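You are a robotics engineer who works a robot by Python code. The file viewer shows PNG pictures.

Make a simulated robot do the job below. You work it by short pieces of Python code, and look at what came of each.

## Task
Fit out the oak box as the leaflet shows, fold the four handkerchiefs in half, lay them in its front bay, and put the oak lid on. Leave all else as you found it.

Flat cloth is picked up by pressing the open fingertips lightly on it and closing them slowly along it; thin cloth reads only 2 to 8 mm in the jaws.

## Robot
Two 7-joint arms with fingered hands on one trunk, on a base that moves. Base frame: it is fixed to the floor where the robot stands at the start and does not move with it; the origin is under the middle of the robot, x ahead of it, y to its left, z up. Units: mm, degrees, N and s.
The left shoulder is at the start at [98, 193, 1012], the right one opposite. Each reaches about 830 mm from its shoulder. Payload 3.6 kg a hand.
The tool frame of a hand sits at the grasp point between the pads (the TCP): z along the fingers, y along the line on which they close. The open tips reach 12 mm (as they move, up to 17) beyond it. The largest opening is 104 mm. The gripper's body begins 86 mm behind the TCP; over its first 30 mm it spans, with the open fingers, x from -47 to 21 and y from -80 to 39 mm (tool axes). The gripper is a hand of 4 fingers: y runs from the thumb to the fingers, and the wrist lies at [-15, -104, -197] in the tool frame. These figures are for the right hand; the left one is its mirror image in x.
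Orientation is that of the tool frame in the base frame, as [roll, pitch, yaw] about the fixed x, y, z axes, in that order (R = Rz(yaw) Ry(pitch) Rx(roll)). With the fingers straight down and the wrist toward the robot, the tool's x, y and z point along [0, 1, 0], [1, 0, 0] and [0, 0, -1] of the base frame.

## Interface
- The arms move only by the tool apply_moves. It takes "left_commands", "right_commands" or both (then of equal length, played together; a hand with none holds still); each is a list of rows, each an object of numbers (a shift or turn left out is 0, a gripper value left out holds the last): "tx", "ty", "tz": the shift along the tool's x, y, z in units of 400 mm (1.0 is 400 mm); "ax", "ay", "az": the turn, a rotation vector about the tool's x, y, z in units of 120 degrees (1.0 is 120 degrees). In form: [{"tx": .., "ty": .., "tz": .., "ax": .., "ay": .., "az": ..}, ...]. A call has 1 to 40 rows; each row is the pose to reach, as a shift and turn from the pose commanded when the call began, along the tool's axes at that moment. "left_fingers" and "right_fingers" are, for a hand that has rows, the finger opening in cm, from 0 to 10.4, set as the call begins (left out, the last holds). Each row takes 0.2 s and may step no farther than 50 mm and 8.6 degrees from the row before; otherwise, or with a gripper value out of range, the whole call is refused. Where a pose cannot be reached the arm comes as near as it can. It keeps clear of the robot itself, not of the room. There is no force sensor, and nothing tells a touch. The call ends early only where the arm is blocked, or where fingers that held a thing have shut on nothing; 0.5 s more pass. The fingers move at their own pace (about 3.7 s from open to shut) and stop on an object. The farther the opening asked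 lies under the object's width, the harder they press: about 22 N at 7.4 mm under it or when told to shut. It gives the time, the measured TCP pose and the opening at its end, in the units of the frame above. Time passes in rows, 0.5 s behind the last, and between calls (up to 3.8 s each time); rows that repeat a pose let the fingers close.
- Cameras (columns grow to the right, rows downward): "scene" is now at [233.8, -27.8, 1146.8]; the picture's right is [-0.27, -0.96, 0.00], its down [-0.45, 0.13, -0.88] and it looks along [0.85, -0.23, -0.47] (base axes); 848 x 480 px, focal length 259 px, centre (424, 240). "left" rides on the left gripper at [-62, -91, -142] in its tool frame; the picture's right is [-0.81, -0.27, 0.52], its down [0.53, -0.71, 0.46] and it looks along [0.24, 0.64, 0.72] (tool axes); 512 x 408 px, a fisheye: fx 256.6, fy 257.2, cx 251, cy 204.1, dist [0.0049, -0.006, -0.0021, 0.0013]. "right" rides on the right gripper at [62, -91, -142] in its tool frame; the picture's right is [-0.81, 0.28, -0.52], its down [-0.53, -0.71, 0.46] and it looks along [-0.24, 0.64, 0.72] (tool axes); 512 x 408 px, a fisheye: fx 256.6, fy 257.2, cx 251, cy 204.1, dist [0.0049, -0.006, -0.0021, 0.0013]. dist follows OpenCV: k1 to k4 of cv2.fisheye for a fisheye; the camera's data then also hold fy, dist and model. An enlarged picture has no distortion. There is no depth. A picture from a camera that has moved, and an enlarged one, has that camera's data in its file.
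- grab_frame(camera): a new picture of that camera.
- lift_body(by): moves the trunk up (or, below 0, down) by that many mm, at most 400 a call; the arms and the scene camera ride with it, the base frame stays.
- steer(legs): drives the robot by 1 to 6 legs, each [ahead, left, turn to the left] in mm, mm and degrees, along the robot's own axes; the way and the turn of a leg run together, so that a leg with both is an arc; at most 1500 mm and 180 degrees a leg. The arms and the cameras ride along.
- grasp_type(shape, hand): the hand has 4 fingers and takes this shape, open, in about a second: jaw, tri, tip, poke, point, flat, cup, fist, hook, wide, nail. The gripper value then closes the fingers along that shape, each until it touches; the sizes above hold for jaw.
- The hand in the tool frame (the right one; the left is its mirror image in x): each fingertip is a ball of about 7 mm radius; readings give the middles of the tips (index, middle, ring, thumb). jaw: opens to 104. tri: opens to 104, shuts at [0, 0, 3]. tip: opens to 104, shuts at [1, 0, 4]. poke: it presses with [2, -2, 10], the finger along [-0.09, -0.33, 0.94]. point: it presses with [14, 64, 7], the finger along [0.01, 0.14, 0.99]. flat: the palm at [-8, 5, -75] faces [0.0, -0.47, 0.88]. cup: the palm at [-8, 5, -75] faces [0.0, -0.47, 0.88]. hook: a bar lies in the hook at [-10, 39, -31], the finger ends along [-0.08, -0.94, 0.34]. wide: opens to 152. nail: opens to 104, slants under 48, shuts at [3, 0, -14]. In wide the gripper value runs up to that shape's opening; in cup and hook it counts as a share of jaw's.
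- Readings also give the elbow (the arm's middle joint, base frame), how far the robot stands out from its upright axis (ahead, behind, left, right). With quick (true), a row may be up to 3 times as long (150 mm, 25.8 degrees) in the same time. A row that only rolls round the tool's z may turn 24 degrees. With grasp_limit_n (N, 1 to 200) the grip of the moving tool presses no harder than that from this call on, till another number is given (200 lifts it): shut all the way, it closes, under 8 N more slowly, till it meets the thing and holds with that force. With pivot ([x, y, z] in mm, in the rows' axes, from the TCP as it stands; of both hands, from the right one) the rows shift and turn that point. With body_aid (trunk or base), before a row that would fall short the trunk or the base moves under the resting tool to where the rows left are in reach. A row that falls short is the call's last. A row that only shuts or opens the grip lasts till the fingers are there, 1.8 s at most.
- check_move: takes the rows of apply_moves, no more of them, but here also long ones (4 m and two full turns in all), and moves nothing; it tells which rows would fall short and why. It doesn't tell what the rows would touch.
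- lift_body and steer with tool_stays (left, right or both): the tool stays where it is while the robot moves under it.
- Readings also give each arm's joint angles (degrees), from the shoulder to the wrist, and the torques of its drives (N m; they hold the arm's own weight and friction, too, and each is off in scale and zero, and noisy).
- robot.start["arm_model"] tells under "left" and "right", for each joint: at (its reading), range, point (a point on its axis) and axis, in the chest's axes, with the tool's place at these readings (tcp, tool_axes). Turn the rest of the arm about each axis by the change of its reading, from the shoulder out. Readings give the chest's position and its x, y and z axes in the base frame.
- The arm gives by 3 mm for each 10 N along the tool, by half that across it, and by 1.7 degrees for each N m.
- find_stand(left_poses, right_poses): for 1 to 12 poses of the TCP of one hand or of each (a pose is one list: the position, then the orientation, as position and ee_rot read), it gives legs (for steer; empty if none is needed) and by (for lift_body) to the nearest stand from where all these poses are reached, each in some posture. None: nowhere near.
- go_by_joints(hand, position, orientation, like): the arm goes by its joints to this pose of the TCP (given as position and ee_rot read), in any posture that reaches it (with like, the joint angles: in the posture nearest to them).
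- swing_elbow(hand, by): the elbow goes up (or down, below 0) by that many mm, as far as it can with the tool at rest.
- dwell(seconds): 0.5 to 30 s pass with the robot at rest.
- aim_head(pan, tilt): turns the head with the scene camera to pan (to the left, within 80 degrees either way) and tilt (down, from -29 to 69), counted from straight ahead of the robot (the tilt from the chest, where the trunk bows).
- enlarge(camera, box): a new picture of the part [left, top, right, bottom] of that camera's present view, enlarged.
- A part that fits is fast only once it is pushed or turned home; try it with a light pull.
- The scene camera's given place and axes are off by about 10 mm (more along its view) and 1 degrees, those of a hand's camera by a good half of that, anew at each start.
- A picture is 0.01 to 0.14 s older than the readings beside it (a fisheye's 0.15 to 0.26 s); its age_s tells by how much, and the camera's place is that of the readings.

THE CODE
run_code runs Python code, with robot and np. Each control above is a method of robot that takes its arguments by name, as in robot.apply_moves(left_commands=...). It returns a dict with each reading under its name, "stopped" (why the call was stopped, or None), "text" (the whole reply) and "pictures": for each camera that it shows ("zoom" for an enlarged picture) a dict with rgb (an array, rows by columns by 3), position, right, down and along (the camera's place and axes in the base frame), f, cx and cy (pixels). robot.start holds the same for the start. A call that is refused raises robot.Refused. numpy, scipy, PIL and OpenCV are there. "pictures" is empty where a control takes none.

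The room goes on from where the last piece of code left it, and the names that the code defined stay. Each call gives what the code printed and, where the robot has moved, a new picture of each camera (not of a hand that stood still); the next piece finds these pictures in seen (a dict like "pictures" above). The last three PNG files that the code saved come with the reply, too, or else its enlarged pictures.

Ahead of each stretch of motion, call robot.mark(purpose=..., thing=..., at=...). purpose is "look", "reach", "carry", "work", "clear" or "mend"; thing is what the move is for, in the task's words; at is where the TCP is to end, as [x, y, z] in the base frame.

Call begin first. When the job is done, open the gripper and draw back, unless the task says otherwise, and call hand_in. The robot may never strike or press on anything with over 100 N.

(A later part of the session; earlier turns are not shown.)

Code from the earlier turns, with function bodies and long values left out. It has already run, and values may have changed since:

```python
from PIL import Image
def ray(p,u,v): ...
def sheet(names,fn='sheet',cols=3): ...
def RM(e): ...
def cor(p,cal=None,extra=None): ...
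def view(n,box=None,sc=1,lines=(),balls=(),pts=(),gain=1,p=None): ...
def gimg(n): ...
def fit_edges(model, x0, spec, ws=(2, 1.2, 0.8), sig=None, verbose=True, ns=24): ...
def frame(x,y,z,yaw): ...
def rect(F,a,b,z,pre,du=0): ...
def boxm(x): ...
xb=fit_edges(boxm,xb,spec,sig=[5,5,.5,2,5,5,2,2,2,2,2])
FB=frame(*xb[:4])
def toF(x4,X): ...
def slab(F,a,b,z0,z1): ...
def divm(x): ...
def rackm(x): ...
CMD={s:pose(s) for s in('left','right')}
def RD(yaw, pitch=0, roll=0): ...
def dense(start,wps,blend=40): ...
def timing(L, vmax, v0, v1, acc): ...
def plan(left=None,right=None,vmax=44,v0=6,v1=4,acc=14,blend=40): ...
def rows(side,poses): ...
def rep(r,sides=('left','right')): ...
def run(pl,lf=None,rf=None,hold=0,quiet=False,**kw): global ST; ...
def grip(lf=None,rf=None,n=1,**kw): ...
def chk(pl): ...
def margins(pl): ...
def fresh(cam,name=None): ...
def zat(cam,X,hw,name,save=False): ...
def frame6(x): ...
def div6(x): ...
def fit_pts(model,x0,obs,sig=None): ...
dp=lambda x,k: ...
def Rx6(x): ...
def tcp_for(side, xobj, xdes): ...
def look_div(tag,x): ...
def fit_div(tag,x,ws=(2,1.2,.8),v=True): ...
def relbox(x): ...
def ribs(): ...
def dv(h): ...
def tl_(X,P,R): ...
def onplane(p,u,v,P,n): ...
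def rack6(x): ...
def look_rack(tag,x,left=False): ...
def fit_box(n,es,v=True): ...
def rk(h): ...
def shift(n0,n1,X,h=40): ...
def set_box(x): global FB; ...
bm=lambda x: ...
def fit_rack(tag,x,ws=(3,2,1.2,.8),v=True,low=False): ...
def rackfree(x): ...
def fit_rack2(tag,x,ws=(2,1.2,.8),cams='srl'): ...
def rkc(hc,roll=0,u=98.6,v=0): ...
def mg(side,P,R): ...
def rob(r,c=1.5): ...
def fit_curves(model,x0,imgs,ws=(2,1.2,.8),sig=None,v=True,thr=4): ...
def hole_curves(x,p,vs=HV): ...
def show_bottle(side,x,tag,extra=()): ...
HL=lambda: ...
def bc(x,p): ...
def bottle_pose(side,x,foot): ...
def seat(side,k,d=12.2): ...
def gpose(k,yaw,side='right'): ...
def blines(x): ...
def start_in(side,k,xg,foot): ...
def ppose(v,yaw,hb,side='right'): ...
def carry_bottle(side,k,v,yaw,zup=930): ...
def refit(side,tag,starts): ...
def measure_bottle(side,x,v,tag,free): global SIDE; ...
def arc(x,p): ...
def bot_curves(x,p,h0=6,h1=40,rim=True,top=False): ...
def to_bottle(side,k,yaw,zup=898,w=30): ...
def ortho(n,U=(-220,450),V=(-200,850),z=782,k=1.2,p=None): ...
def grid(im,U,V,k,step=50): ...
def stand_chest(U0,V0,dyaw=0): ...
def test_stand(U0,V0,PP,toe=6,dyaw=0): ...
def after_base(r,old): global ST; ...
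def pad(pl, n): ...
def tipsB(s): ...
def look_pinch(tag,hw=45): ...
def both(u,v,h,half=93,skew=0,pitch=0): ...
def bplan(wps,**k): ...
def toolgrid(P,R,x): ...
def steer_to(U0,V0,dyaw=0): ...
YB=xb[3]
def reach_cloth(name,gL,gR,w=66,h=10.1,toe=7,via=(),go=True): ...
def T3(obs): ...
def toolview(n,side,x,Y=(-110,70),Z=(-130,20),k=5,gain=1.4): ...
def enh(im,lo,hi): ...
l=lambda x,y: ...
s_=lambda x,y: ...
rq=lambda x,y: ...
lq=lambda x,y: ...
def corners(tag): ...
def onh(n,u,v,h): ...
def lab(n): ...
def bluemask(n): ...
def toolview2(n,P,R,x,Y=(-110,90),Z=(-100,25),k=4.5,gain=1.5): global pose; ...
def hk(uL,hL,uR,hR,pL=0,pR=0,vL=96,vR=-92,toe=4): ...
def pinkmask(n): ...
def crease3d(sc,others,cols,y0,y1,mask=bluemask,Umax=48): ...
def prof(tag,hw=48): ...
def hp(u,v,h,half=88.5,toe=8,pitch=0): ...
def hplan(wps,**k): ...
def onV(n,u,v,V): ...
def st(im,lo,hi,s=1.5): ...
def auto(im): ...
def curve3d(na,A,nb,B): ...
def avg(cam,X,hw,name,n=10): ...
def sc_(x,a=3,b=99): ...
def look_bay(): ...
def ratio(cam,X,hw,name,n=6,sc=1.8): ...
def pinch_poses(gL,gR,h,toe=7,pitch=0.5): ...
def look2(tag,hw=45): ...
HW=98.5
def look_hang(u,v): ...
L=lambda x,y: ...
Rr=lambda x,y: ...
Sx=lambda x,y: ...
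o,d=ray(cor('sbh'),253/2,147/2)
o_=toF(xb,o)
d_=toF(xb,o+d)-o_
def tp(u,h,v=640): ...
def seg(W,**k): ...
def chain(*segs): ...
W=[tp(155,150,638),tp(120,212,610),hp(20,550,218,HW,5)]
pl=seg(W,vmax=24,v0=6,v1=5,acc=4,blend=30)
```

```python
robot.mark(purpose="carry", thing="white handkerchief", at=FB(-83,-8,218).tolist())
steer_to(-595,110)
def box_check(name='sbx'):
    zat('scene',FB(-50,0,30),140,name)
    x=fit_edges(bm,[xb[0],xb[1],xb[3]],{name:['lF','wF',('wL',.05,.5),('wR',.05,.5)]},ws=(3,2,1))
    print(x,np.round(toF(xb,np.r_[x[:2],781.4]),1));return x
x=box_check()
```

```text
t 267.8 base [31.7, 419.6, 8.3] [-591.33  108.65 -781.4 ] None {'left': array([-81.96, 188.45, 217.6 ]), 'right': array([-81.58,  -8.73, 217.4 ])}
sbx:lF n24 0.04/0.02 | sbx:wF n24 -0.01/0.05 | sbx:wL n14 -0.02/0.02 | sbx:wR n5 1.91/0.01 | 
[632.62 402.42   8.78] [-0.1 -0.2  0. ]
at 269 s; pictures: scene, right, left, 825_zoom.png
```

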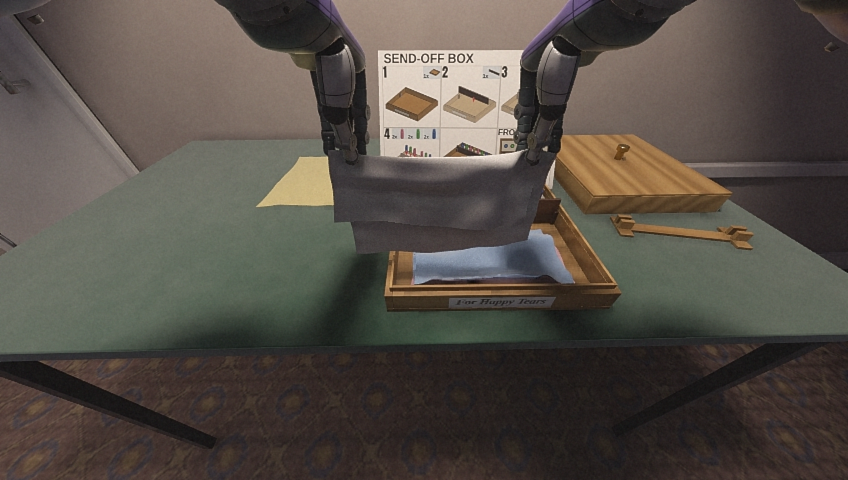

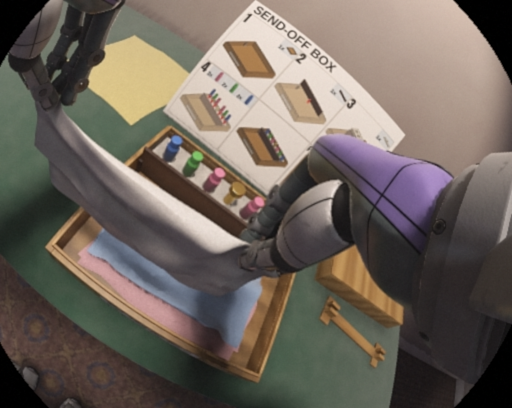

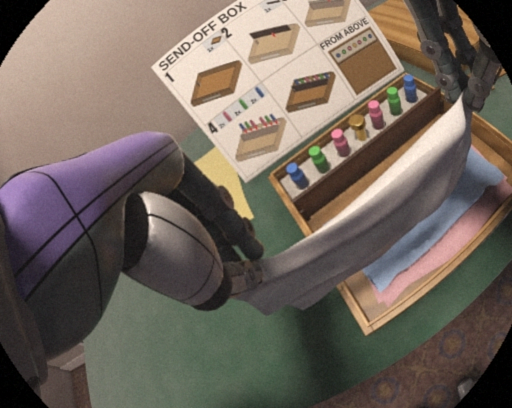

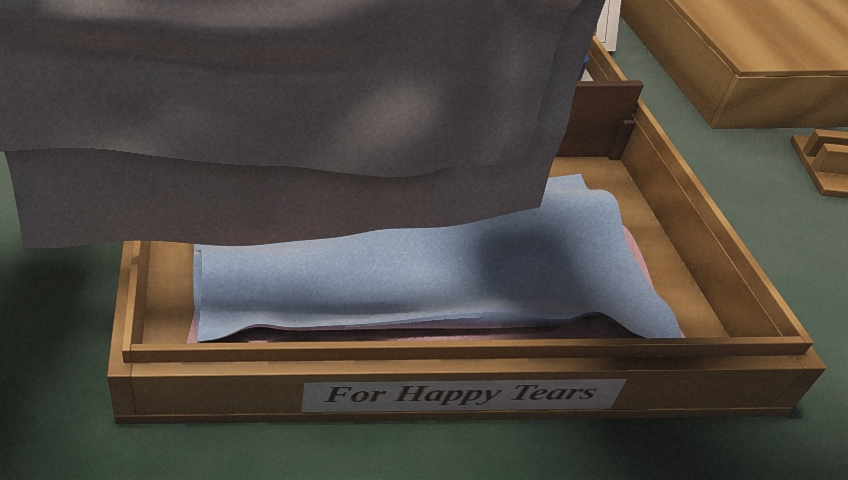

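```python
def two(uL,hL,uR,hR,v=0,p=0,half=98,toe=5):return (FB(uL,v+half,hL),RD(YB-toe,p)),(FB(uR,v-half,hR),RD(YB+toe,p))
pl=chain(([two(-100,216,-100,208,12),two(-122,186,-122,172,6),two(-123,169,-123,154,6)],dict(vmax=26,v0=6,v1=5,acc=5,blend=15)),
         ([two(-106,152,-107,140,3),two(-103,120,-102,133,-6),two(-84,100,-82,113,-6,2),two(-55,71,-48,79,-2,8),two(-22,38,3,41,2,15,97.5)],dict(vmax=13,v0=5,v1=3,acc=4,blend=8)))
margins(pl)
robot.mark(purpose="carry", thing="white handkerchief", at=pl['right'][-1][0].tolist())
run(pl)
def look_bay2():
    zat('scene',FB(-30,0,30),125,'sc');Image.fromarray(view('sc',gain=1.2,sc=2)).save('a.png')
    fresh('left','lc');fresh('right','rc')
    sheet([view('lc',box=(172,60,512,408),gain=1.2,sc=2.7),view('rc',box=(0,60,340,408),gain=1.2,sc=2.7)],cols=2,fn='b')
look_bay2()
```

```text
left [19, 18, 18, 18, 18, 18, 19, 19, 20, 21, 21, 22, 23, 24, 24, 25, 25, 25, 25, 25, 26, 26, 26, 27, 27, 28] [ 134.   26. -103.  116.   38.  -79.   96.]
right [18, 18, 19, 20, 21, 18, 15, 13, 12, 12, 12, 13, 14, 15, 16, 16, 16, 17, 17, 18, 19, 21, 22, 23, 24, 24] [ 114.   62.  -80.  120. -140.   62. -118.]
left t 274.2 pos [595.9 497.4 819.5] err [ 0.16 -0.16  0.1 ] rot [164.9, -0.2, 93.9] w 2.7 q [133.3, 25.9, -102.5, 116.3, 37.5, -79.6, 95.9]
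right t 274.2 pos [650.  308.3 822.3] err [-0.25 -0.37 -0.1 ] rot [165.0, -0.2, 103.9] w 0.0 q [113.2, 62.2, -78.7, 119.6, -140.2, 61.8, -118.0]
at 274 s; pictures: scene, right, left, a.png, b.png
```

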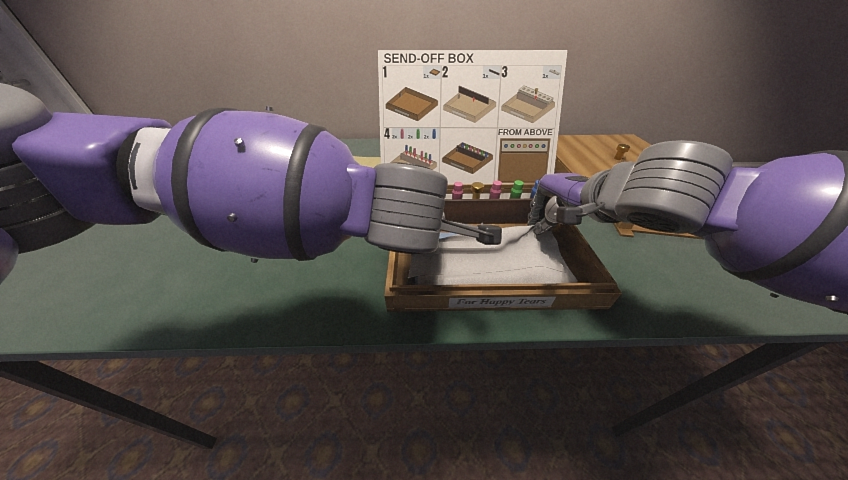

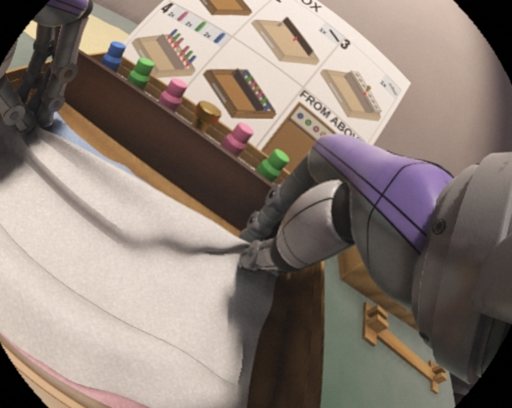

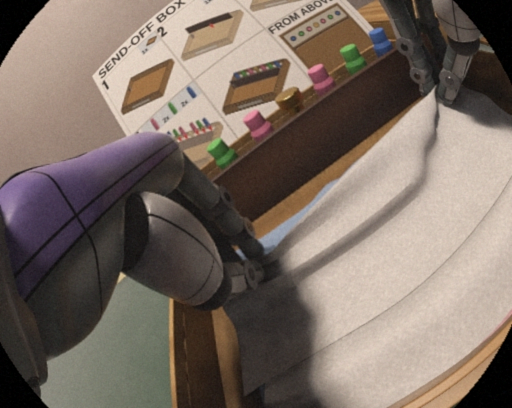

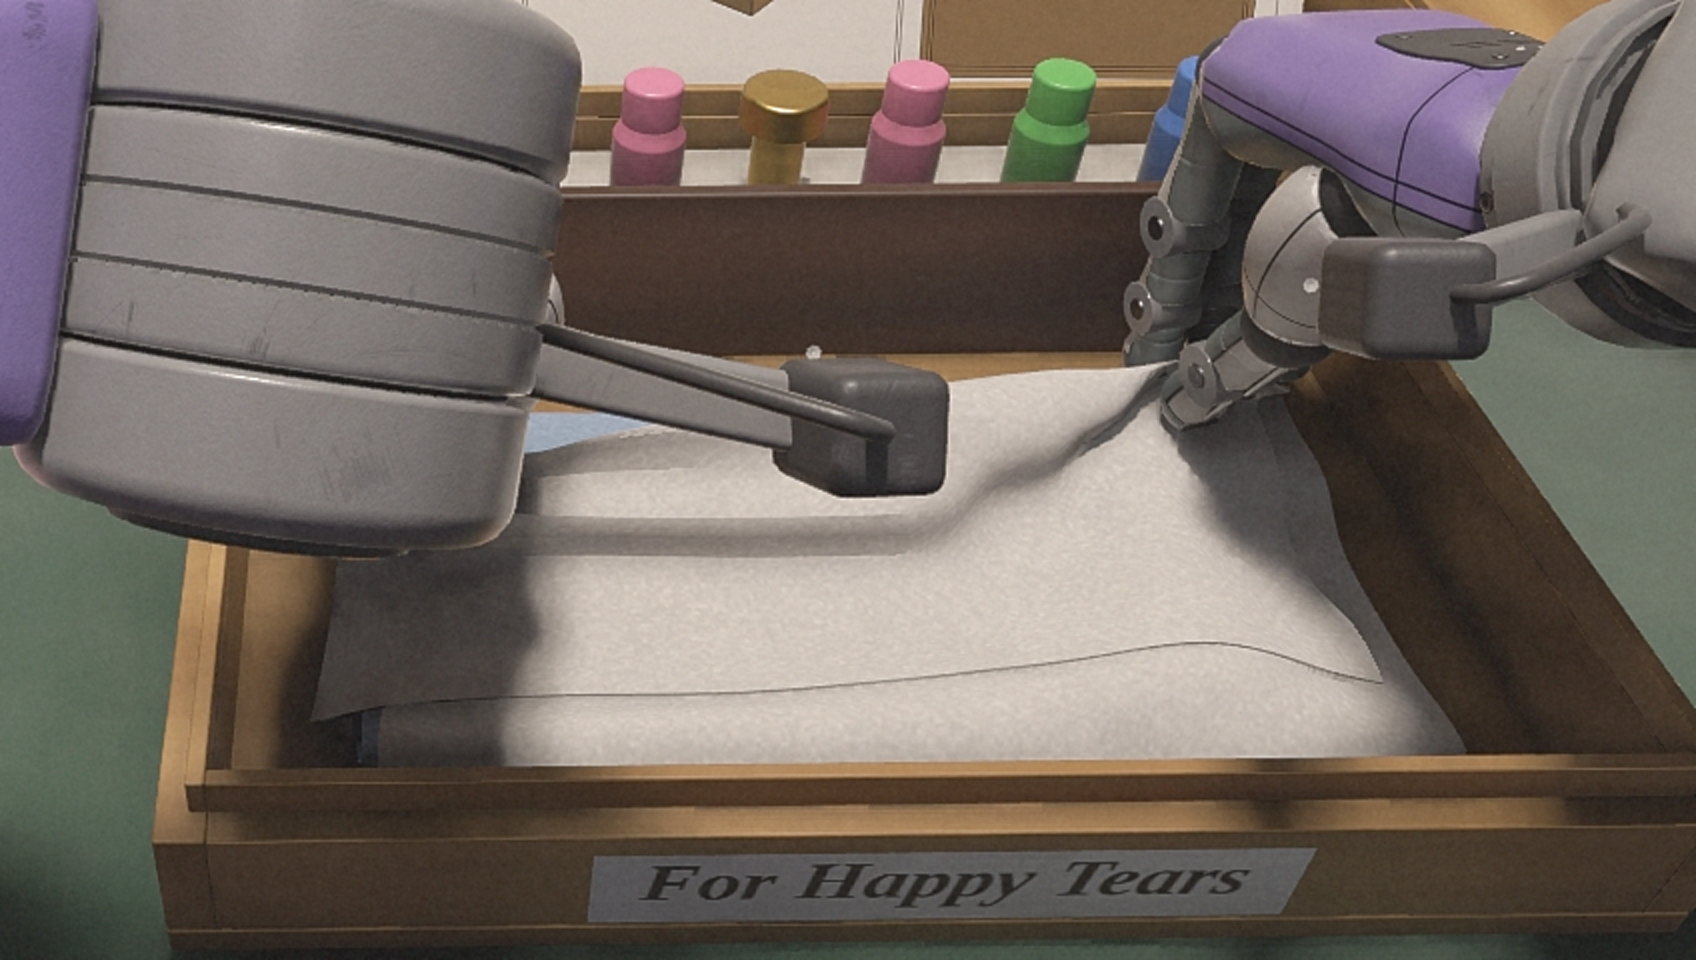

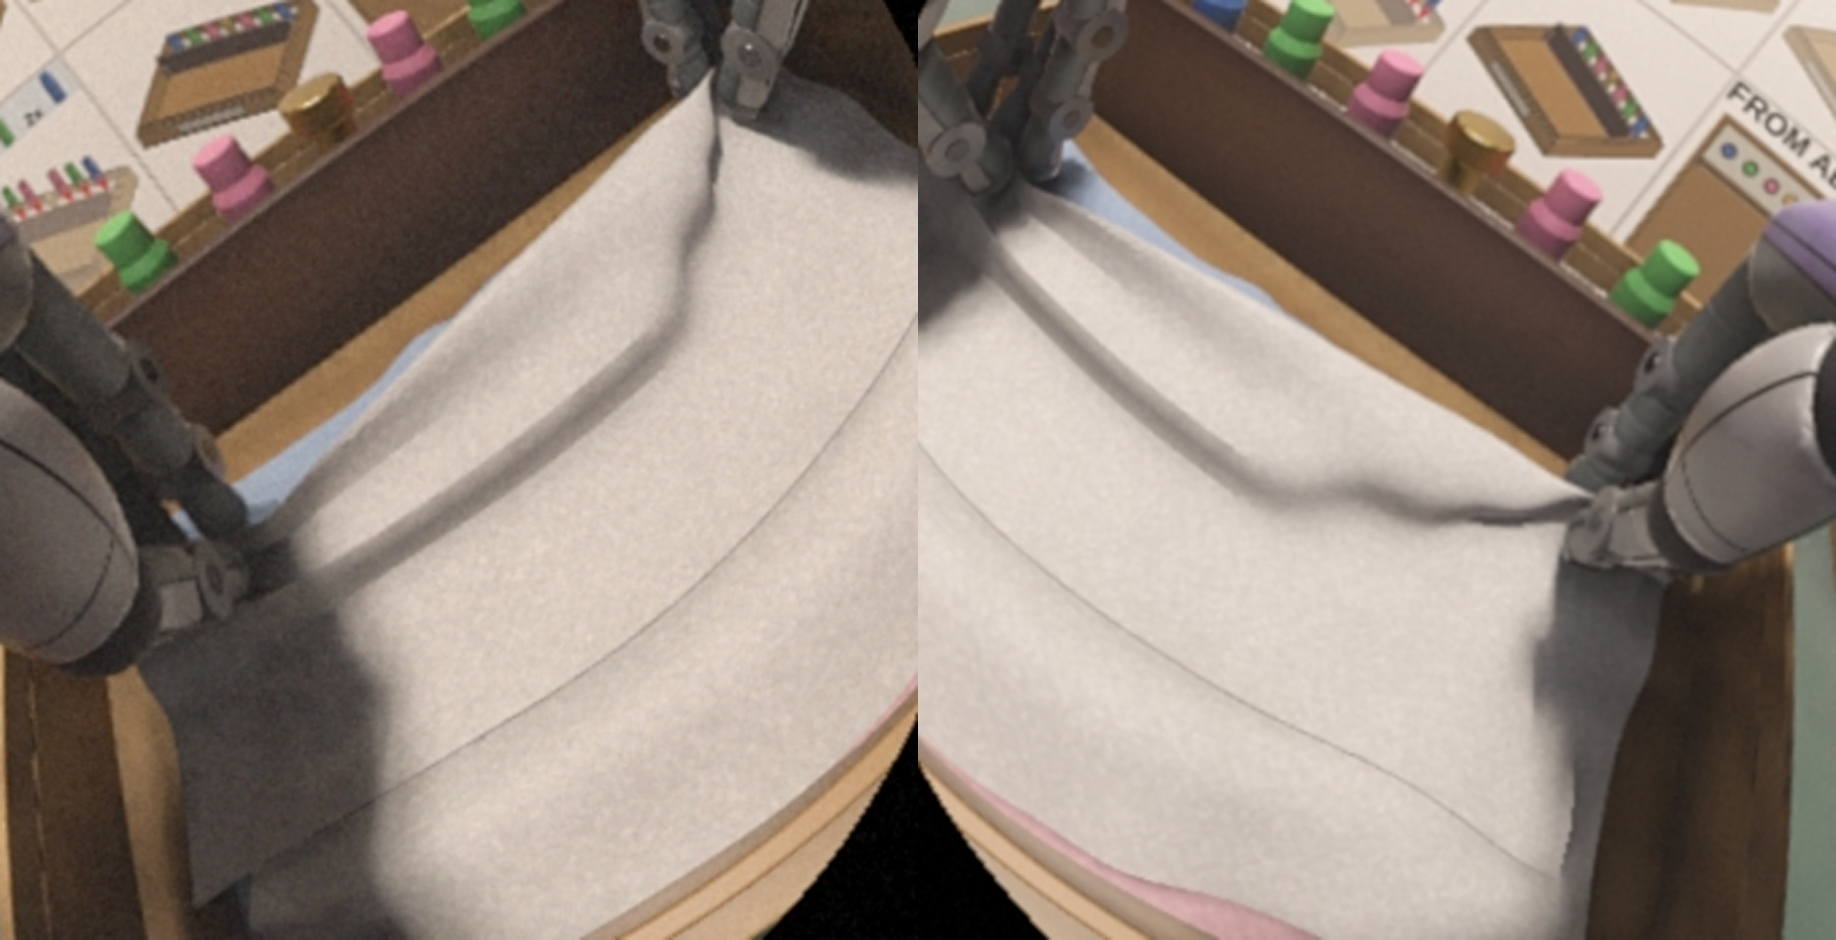

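```python
L=lambda x,y:('lc',172+x/2.7,60+y/2.7);Rr=lambda x,y:('rc',(x-918)/2.7,60+y/2.7);Sx=lambda x,y:('sc',x/2,y/2)
print('top L',T3([Sx(311,721),L(196,908)]));print('top R',T3([Sx(1383,683),Rr(1562,880)]))
for q in[(500,740),(650,630),(800,470)]:print('top hem',onh(*L(*q),22))
for q in[(640,922),(780,820),(900,700)]:print('bottom hem',onh(*L(*q),10))
for q in[(930,745),(1100,860),(1280,925)]:print('bottom hem',onh(*Rr(*q),10))
zat('right',FB(-110,-80,12),50,'rq');zat('left',FB(-110,90,12),50,'lq')
sheet([view('lq',gain=1.3,sc=1.6),view('rq',gain=1.3,sc=1.6)],cols=2,fn='a')
```

```text
top L (array([-93.6, 136.5,  13.6]), [0.2, 0.2])
top R (array([ -84. , -123.4,   11.6]), [0.8, 0.8])
top hem [-91.6  61.7  22. ]
top hem [-90.5  28.9  22. ]
top hem [-86.1 -13.6  22. ]
bottom hem [-134.    55.9   10. ]
bottom hem [-133.1   27.1   10. ]
bottom hem [-131.6   -2.6   10. ]
bottom hem [-131.8    4.6   10. ]
bottom hem [-127.6  -34.2   10. ]
bottom hem [-119.9  -69.4   10. ]
at 274 s; pictures: a.png
```

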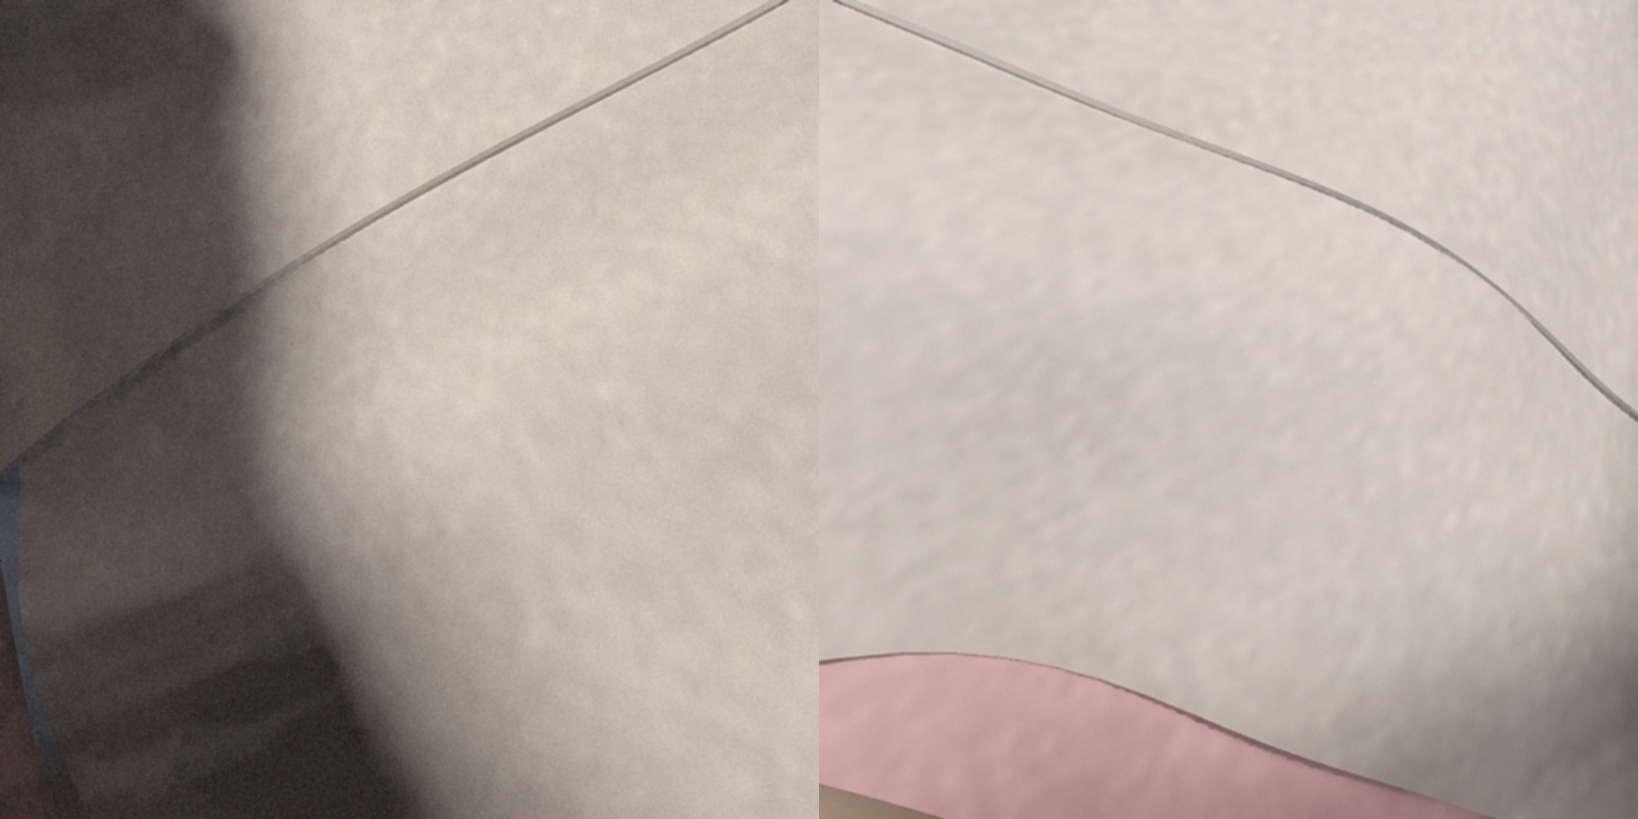

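```python
pl=chain(([two(-55,74,-48,82,-2,8),two(-95,112,-95,124,-6,2),two(-124,121,-128,135,-9)],dict(vmax=22,v0=5,v1=4,acc=5,blend=12)),
         ([two(-122,108,-124,123,-9),two(-104,90,-102,103,-8,2),two(-72,61,-62,70,-4,6),two(-36,33,-14,37,1,10,97.5)],dict(vmax=12,v0=4,v1=3,acc=4,blend=8)))
margins(pl)
robot.mark(purpose="mend", thing="white handkerchief", at=pl['right'][-1][0].tolist())
run(pl)
look_bay2()
```

```text
left [27, 27, 26, 26, 25, 24, 24, 23, 22, 21, 21, 21, 21, 21, 21, 22, 22, 22, 23, 24, 24, 25, 26, 27, 28, 28] [ 134.   26. -101.  116.   44.  -79.   94.]
right [23, 22, 20, 18, 17, 15, 14, 13, 11, 10, 10, 10, 10, 10, 11, 12, 13, 14, 15, 16, 18, 19, 21, 22, 23, 24] [ 115.   62.  -79.  120. -134.   65. -120.]
left t 280.0 pos [581.6 495.  814.4] err [-0.46  0.57  0.  ] rot [169.8, -0.2, 93.7] w 2.7 q [133.9, 25.7, -101.7, 116.3, 43.6, -79.6, 94.4]
right t 280.0 pos [633.3 305.5 818.6] err [-0.3   0.42  0.2 ] rot [170.0, 0.0, 103.9] w 0.0 q [115.1, 62.4, -79.2, 120.3, -134.0, 65.3, -120.3]
at 280 s; pictures: scene, right, left, a.png, b.png
```

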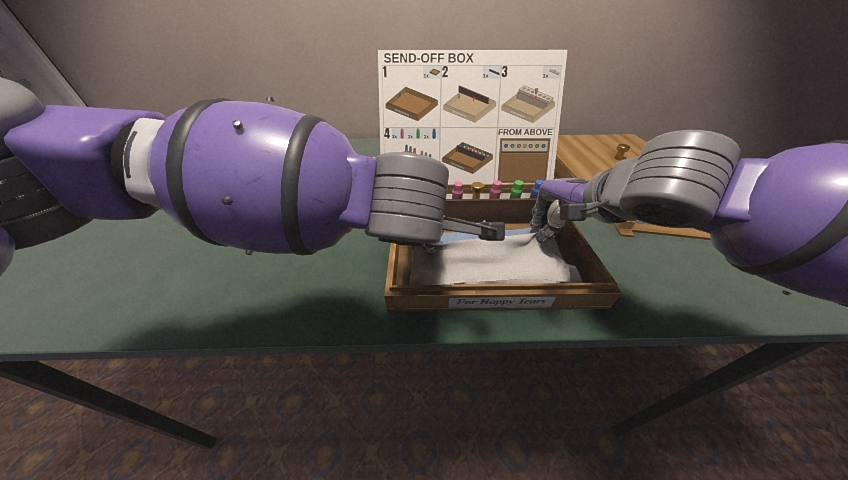

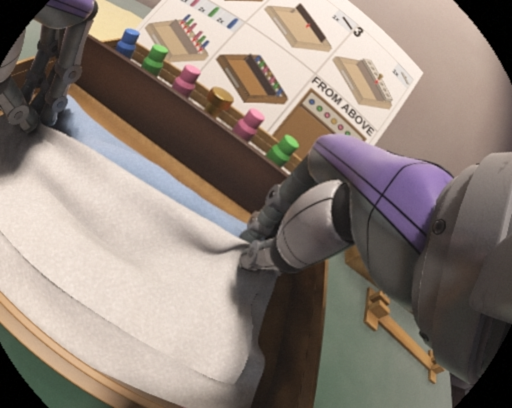

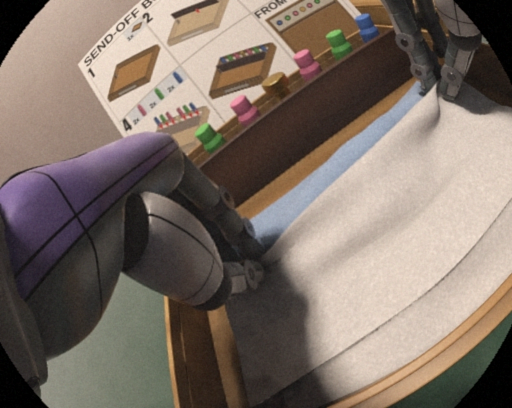

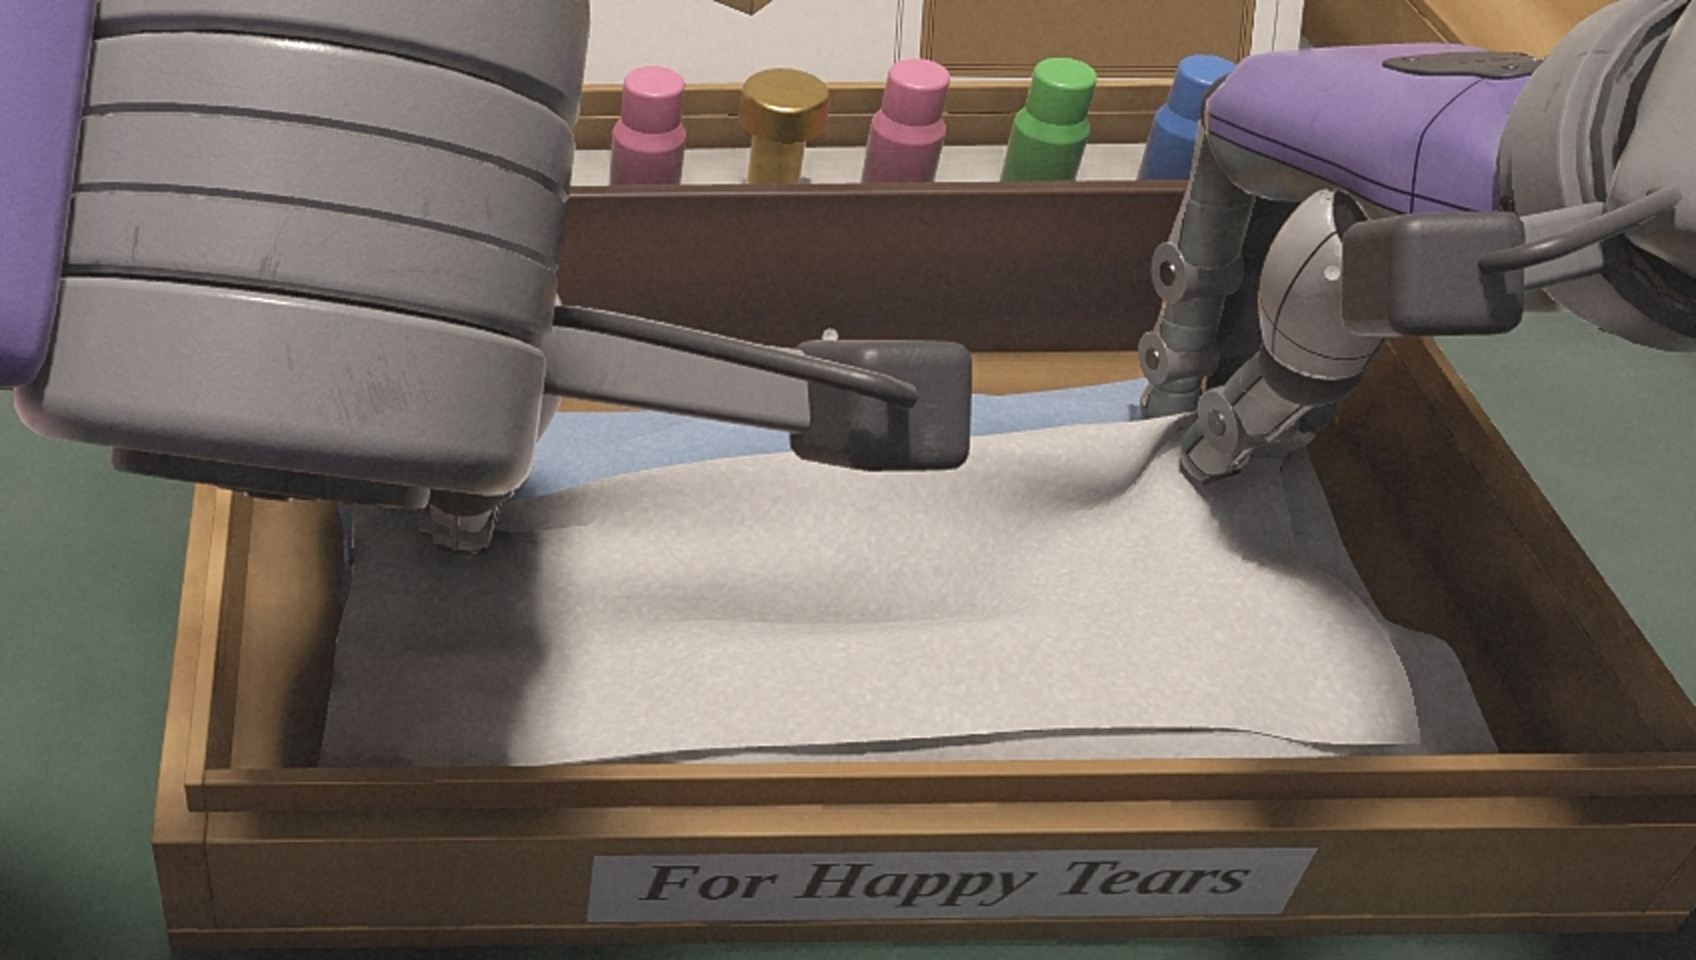

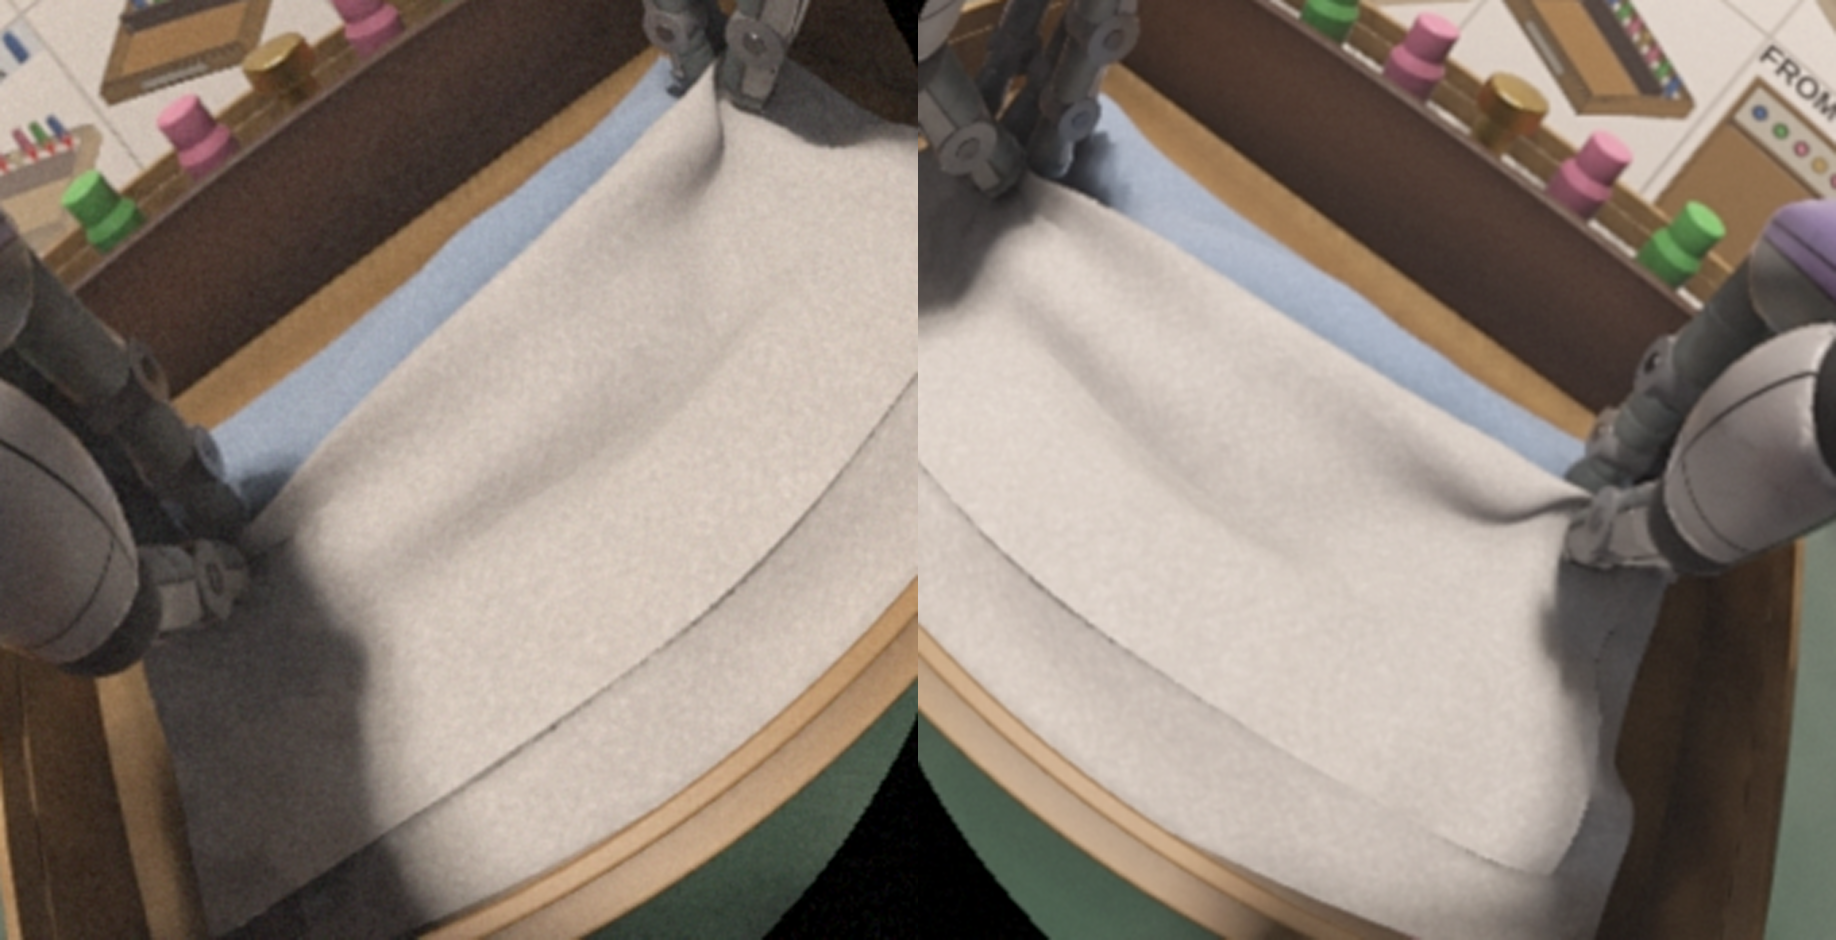

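```python
print('top R',T3([Sx(1419,744),Rr(1553,875)]))
curve3d('sc',np.array([(600,761),(800,748),(1000,735),(1150,728)])/2,'lc',[L(*q)[1:] for q in[(220,932),(380,835),(550,727),(700,620),(820,500),(915,380)]])
print('bump R',T3([Sx(1447,641),Rr(1632,808)]))
zat('right',FB(-120,-110,15),45,'rq');zat('left',FB(-120,115,15),45,'lq');zat('left',FB(-125,30,15),50,'lq2')
sheet([view('lq',gain=1.5,sc=1.25),view('lq2',gain=1.1,sc=1.25),view('rq',gain=1.3,sc=1.25)],cols=3,fn='a')
```

```text
top R (array([-101.1, -125.2,    9.5]), [0.7, 0.7])
[-109.1   69.5   16.5] [0.0, 0.0]
[-110.4   24.8   22.1] [0.0, 0.0]
[-109.2  -20.5   24.5] [0.1, 0.1]
[-105.2  -54.6   18.2] [3.3, 3.3]
bump R (array([ -80.8, -134.7,   22.7]), [0.3, 0.3])
at 280 s; pictures: a.png
```

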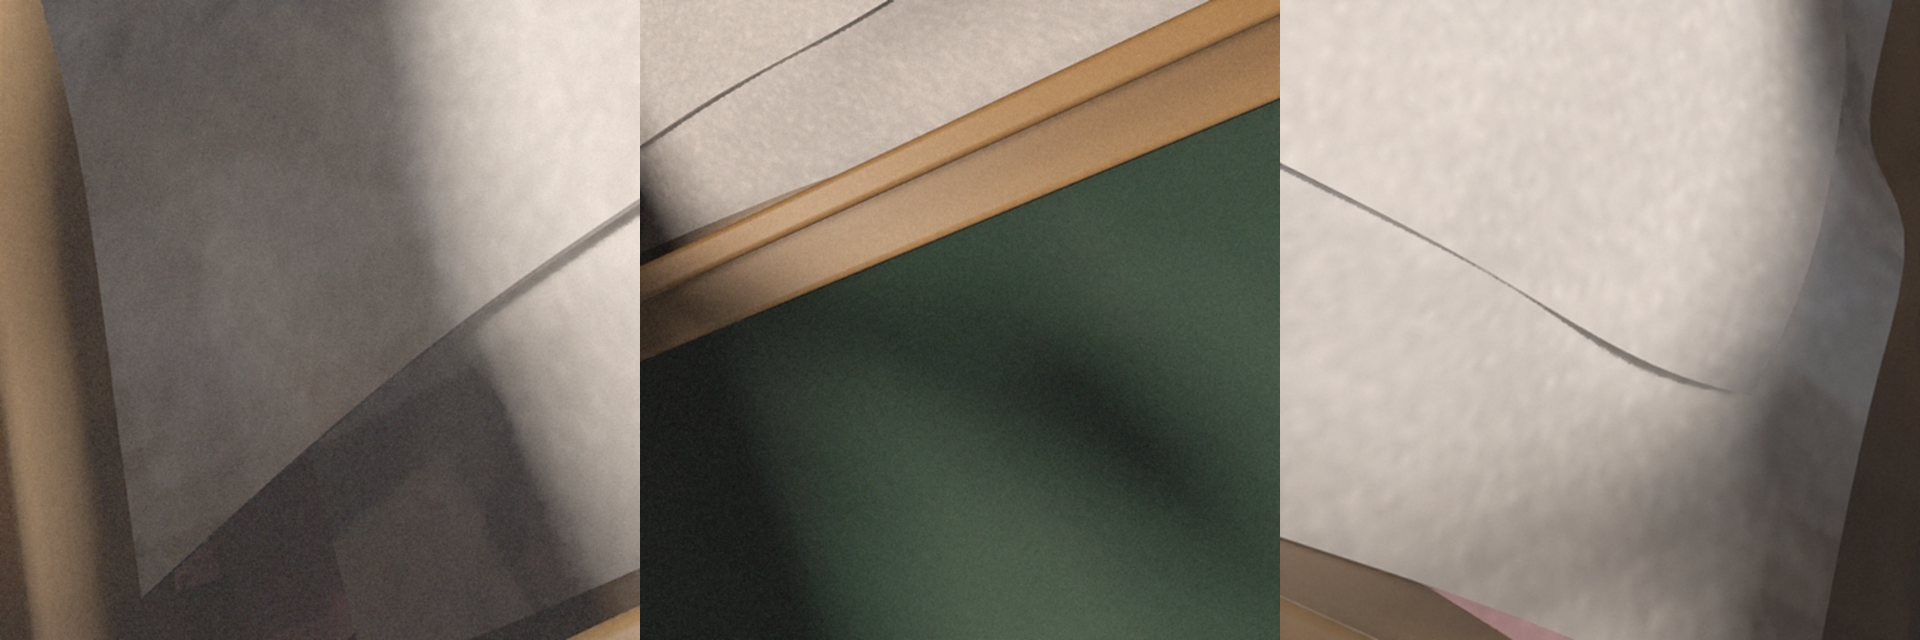

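```python
pl=seg([two(-55,90,-42,92,1,4,97.5),two(-70,170,-68,168,5),two(-30,220,-30,216,60)],vmax=24,v0=5,v1=5,acc=4,blend=25);margins(pl)
robot.mark(purpose="mend", thing="white handkerchief", at=FB(50,550,216).tolist())
run(pl)
zat('scene',FB(-30,0,30),125,'sc',True)
```

```text
left [28, 28, 28, 28, 28, 26, 24, 22, 21, 21, 20, 20, 20, 20] [150.  32. -85. 102.  79. -88.  66.]
right [23, 23, 23, 22, 22, 23, 24, 26, 25, 24, 23, 23, 22, 22] [ 139.   45.  -71.  106. -105.   93. -127.]
left t 283.2 pos [ 578.7  554.5 1001.2] err [-0.2   0.35 -0.2 ] rot [-180.0, -0.1, 93.7] w 2.7 q [151.3, 32.5, -86.1, 102.3, 79.8, -86.8, 65.8]
right t 283.2 pos [608.4 360.4 997.8] err [-0.45 -0.05  0.4 ] rot [179.9, 0.0, 103.8] w 0.0 q [138.6, 45.3, -70.2, 106.6, -105.0, 93.0, -126.9]
at 284 s; pictures: scene, right, left, sc.png
```

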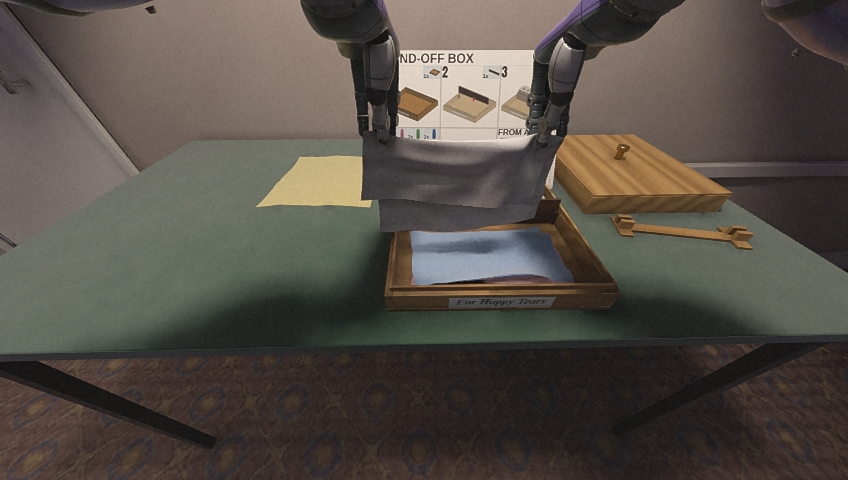

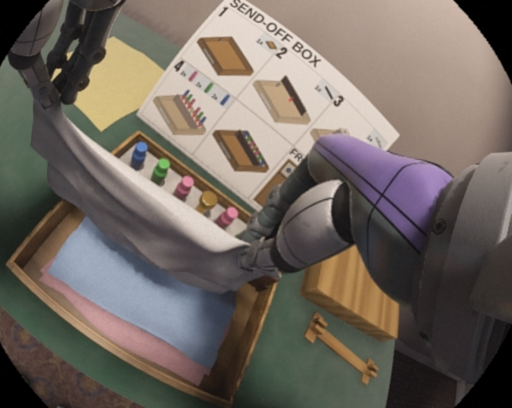

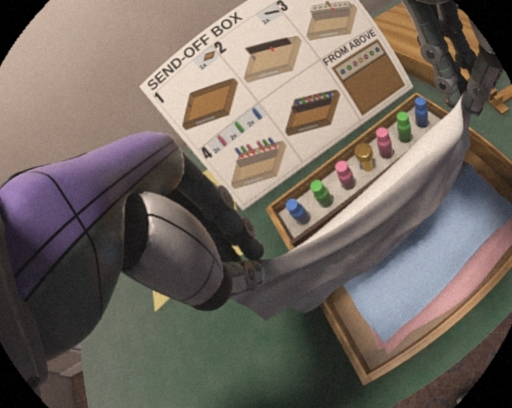

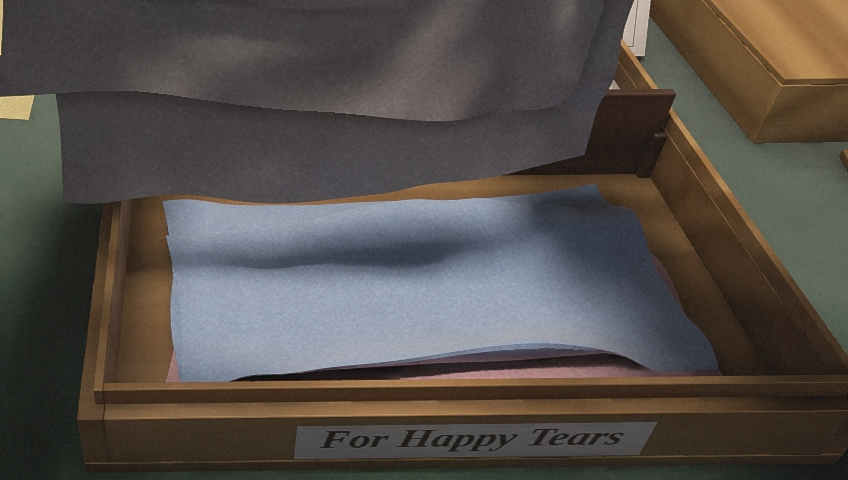

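```python
robot.mark(purpose="mend", thing="white handkerchief", at=FB(-22,552,26).tolist())
steer_to(-510,600)
vv=650
pl=chain(([two(72,205,72,195,630),two(76,168,76,151,vv),two(0,106,0,119,vv)],dict(vmax=22,v0=6,v1=4,acc=5,blend=15)),
         ([two(3,97,3,112,vv),two(32,70,32,84,vv),two(20,48,20,56,vv),two(-22,25,-22,27,vv)],dict(vmax=12,v0=4,v1=3,acc=4,blend=8)))
margins(pl)
run(pl)
def look_tab(u,v,tag=''):
    zat('scene',FB(u,v,10),140,'sc');Image.fromarray(view('sc',gain=1.0,sc=2)).save('a.png')
    fresh('left','lc');fresh('right','rc')
    sheet([view('lc',box=(172,0,512,408),sc=2.3),view('rc',box=(0,0,340,408),sc=2.3)],cols=2,fn='b')
look_tab(20,vv)
```

```text
t 288.7 base [34.0, 920.2, 8.4] [-512.56  603.02 -781.4 ] None {'left': array([ 49.43, 651.41, 219.5 ]), 'right': array([ 50.68, 455.31, 215.9 ])}
left [19, 19, 20, 21, 21, 23, 25, 26, 26, 25, 22, 20, 18, 17, 17, 18, 19, 21, 22, 22, 20, 18, 16, 14, 12, 11, 10] [132.  58. -97. 134.  53. -75.  77.]
right [22, 22, 22, 23, 23, 24, 25, 25, 24, 23, 23, 22, 21, 21, 22, 23, 24, 25, 27, 26, 25, 23, 21, 19, 18, 16, 16] [ 121.   37.  -85.  128. -130.   90.  -96.]
left t 295.4 pos [ 496.1 1138.   806.5] err [-0.54 -0.44  0.1 ] rot [-180.0, -0.1, 94.1] w 2.7 q [130.9, 58.3, -96.9, 133.7, 52.9, -75.4, 76.8]
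right t 295.4 pos [526.1 944.2 808.2] err [-0.5  -0.54 -0.2 ] rot [-180.0, 0.0, 103.7] w 0.0 q [120.1, 37.2, -84.6, 128.3, -130.6, 90.8, -96.1]
at 295 s; pictures: scene, right, left, a.png, b.png
```

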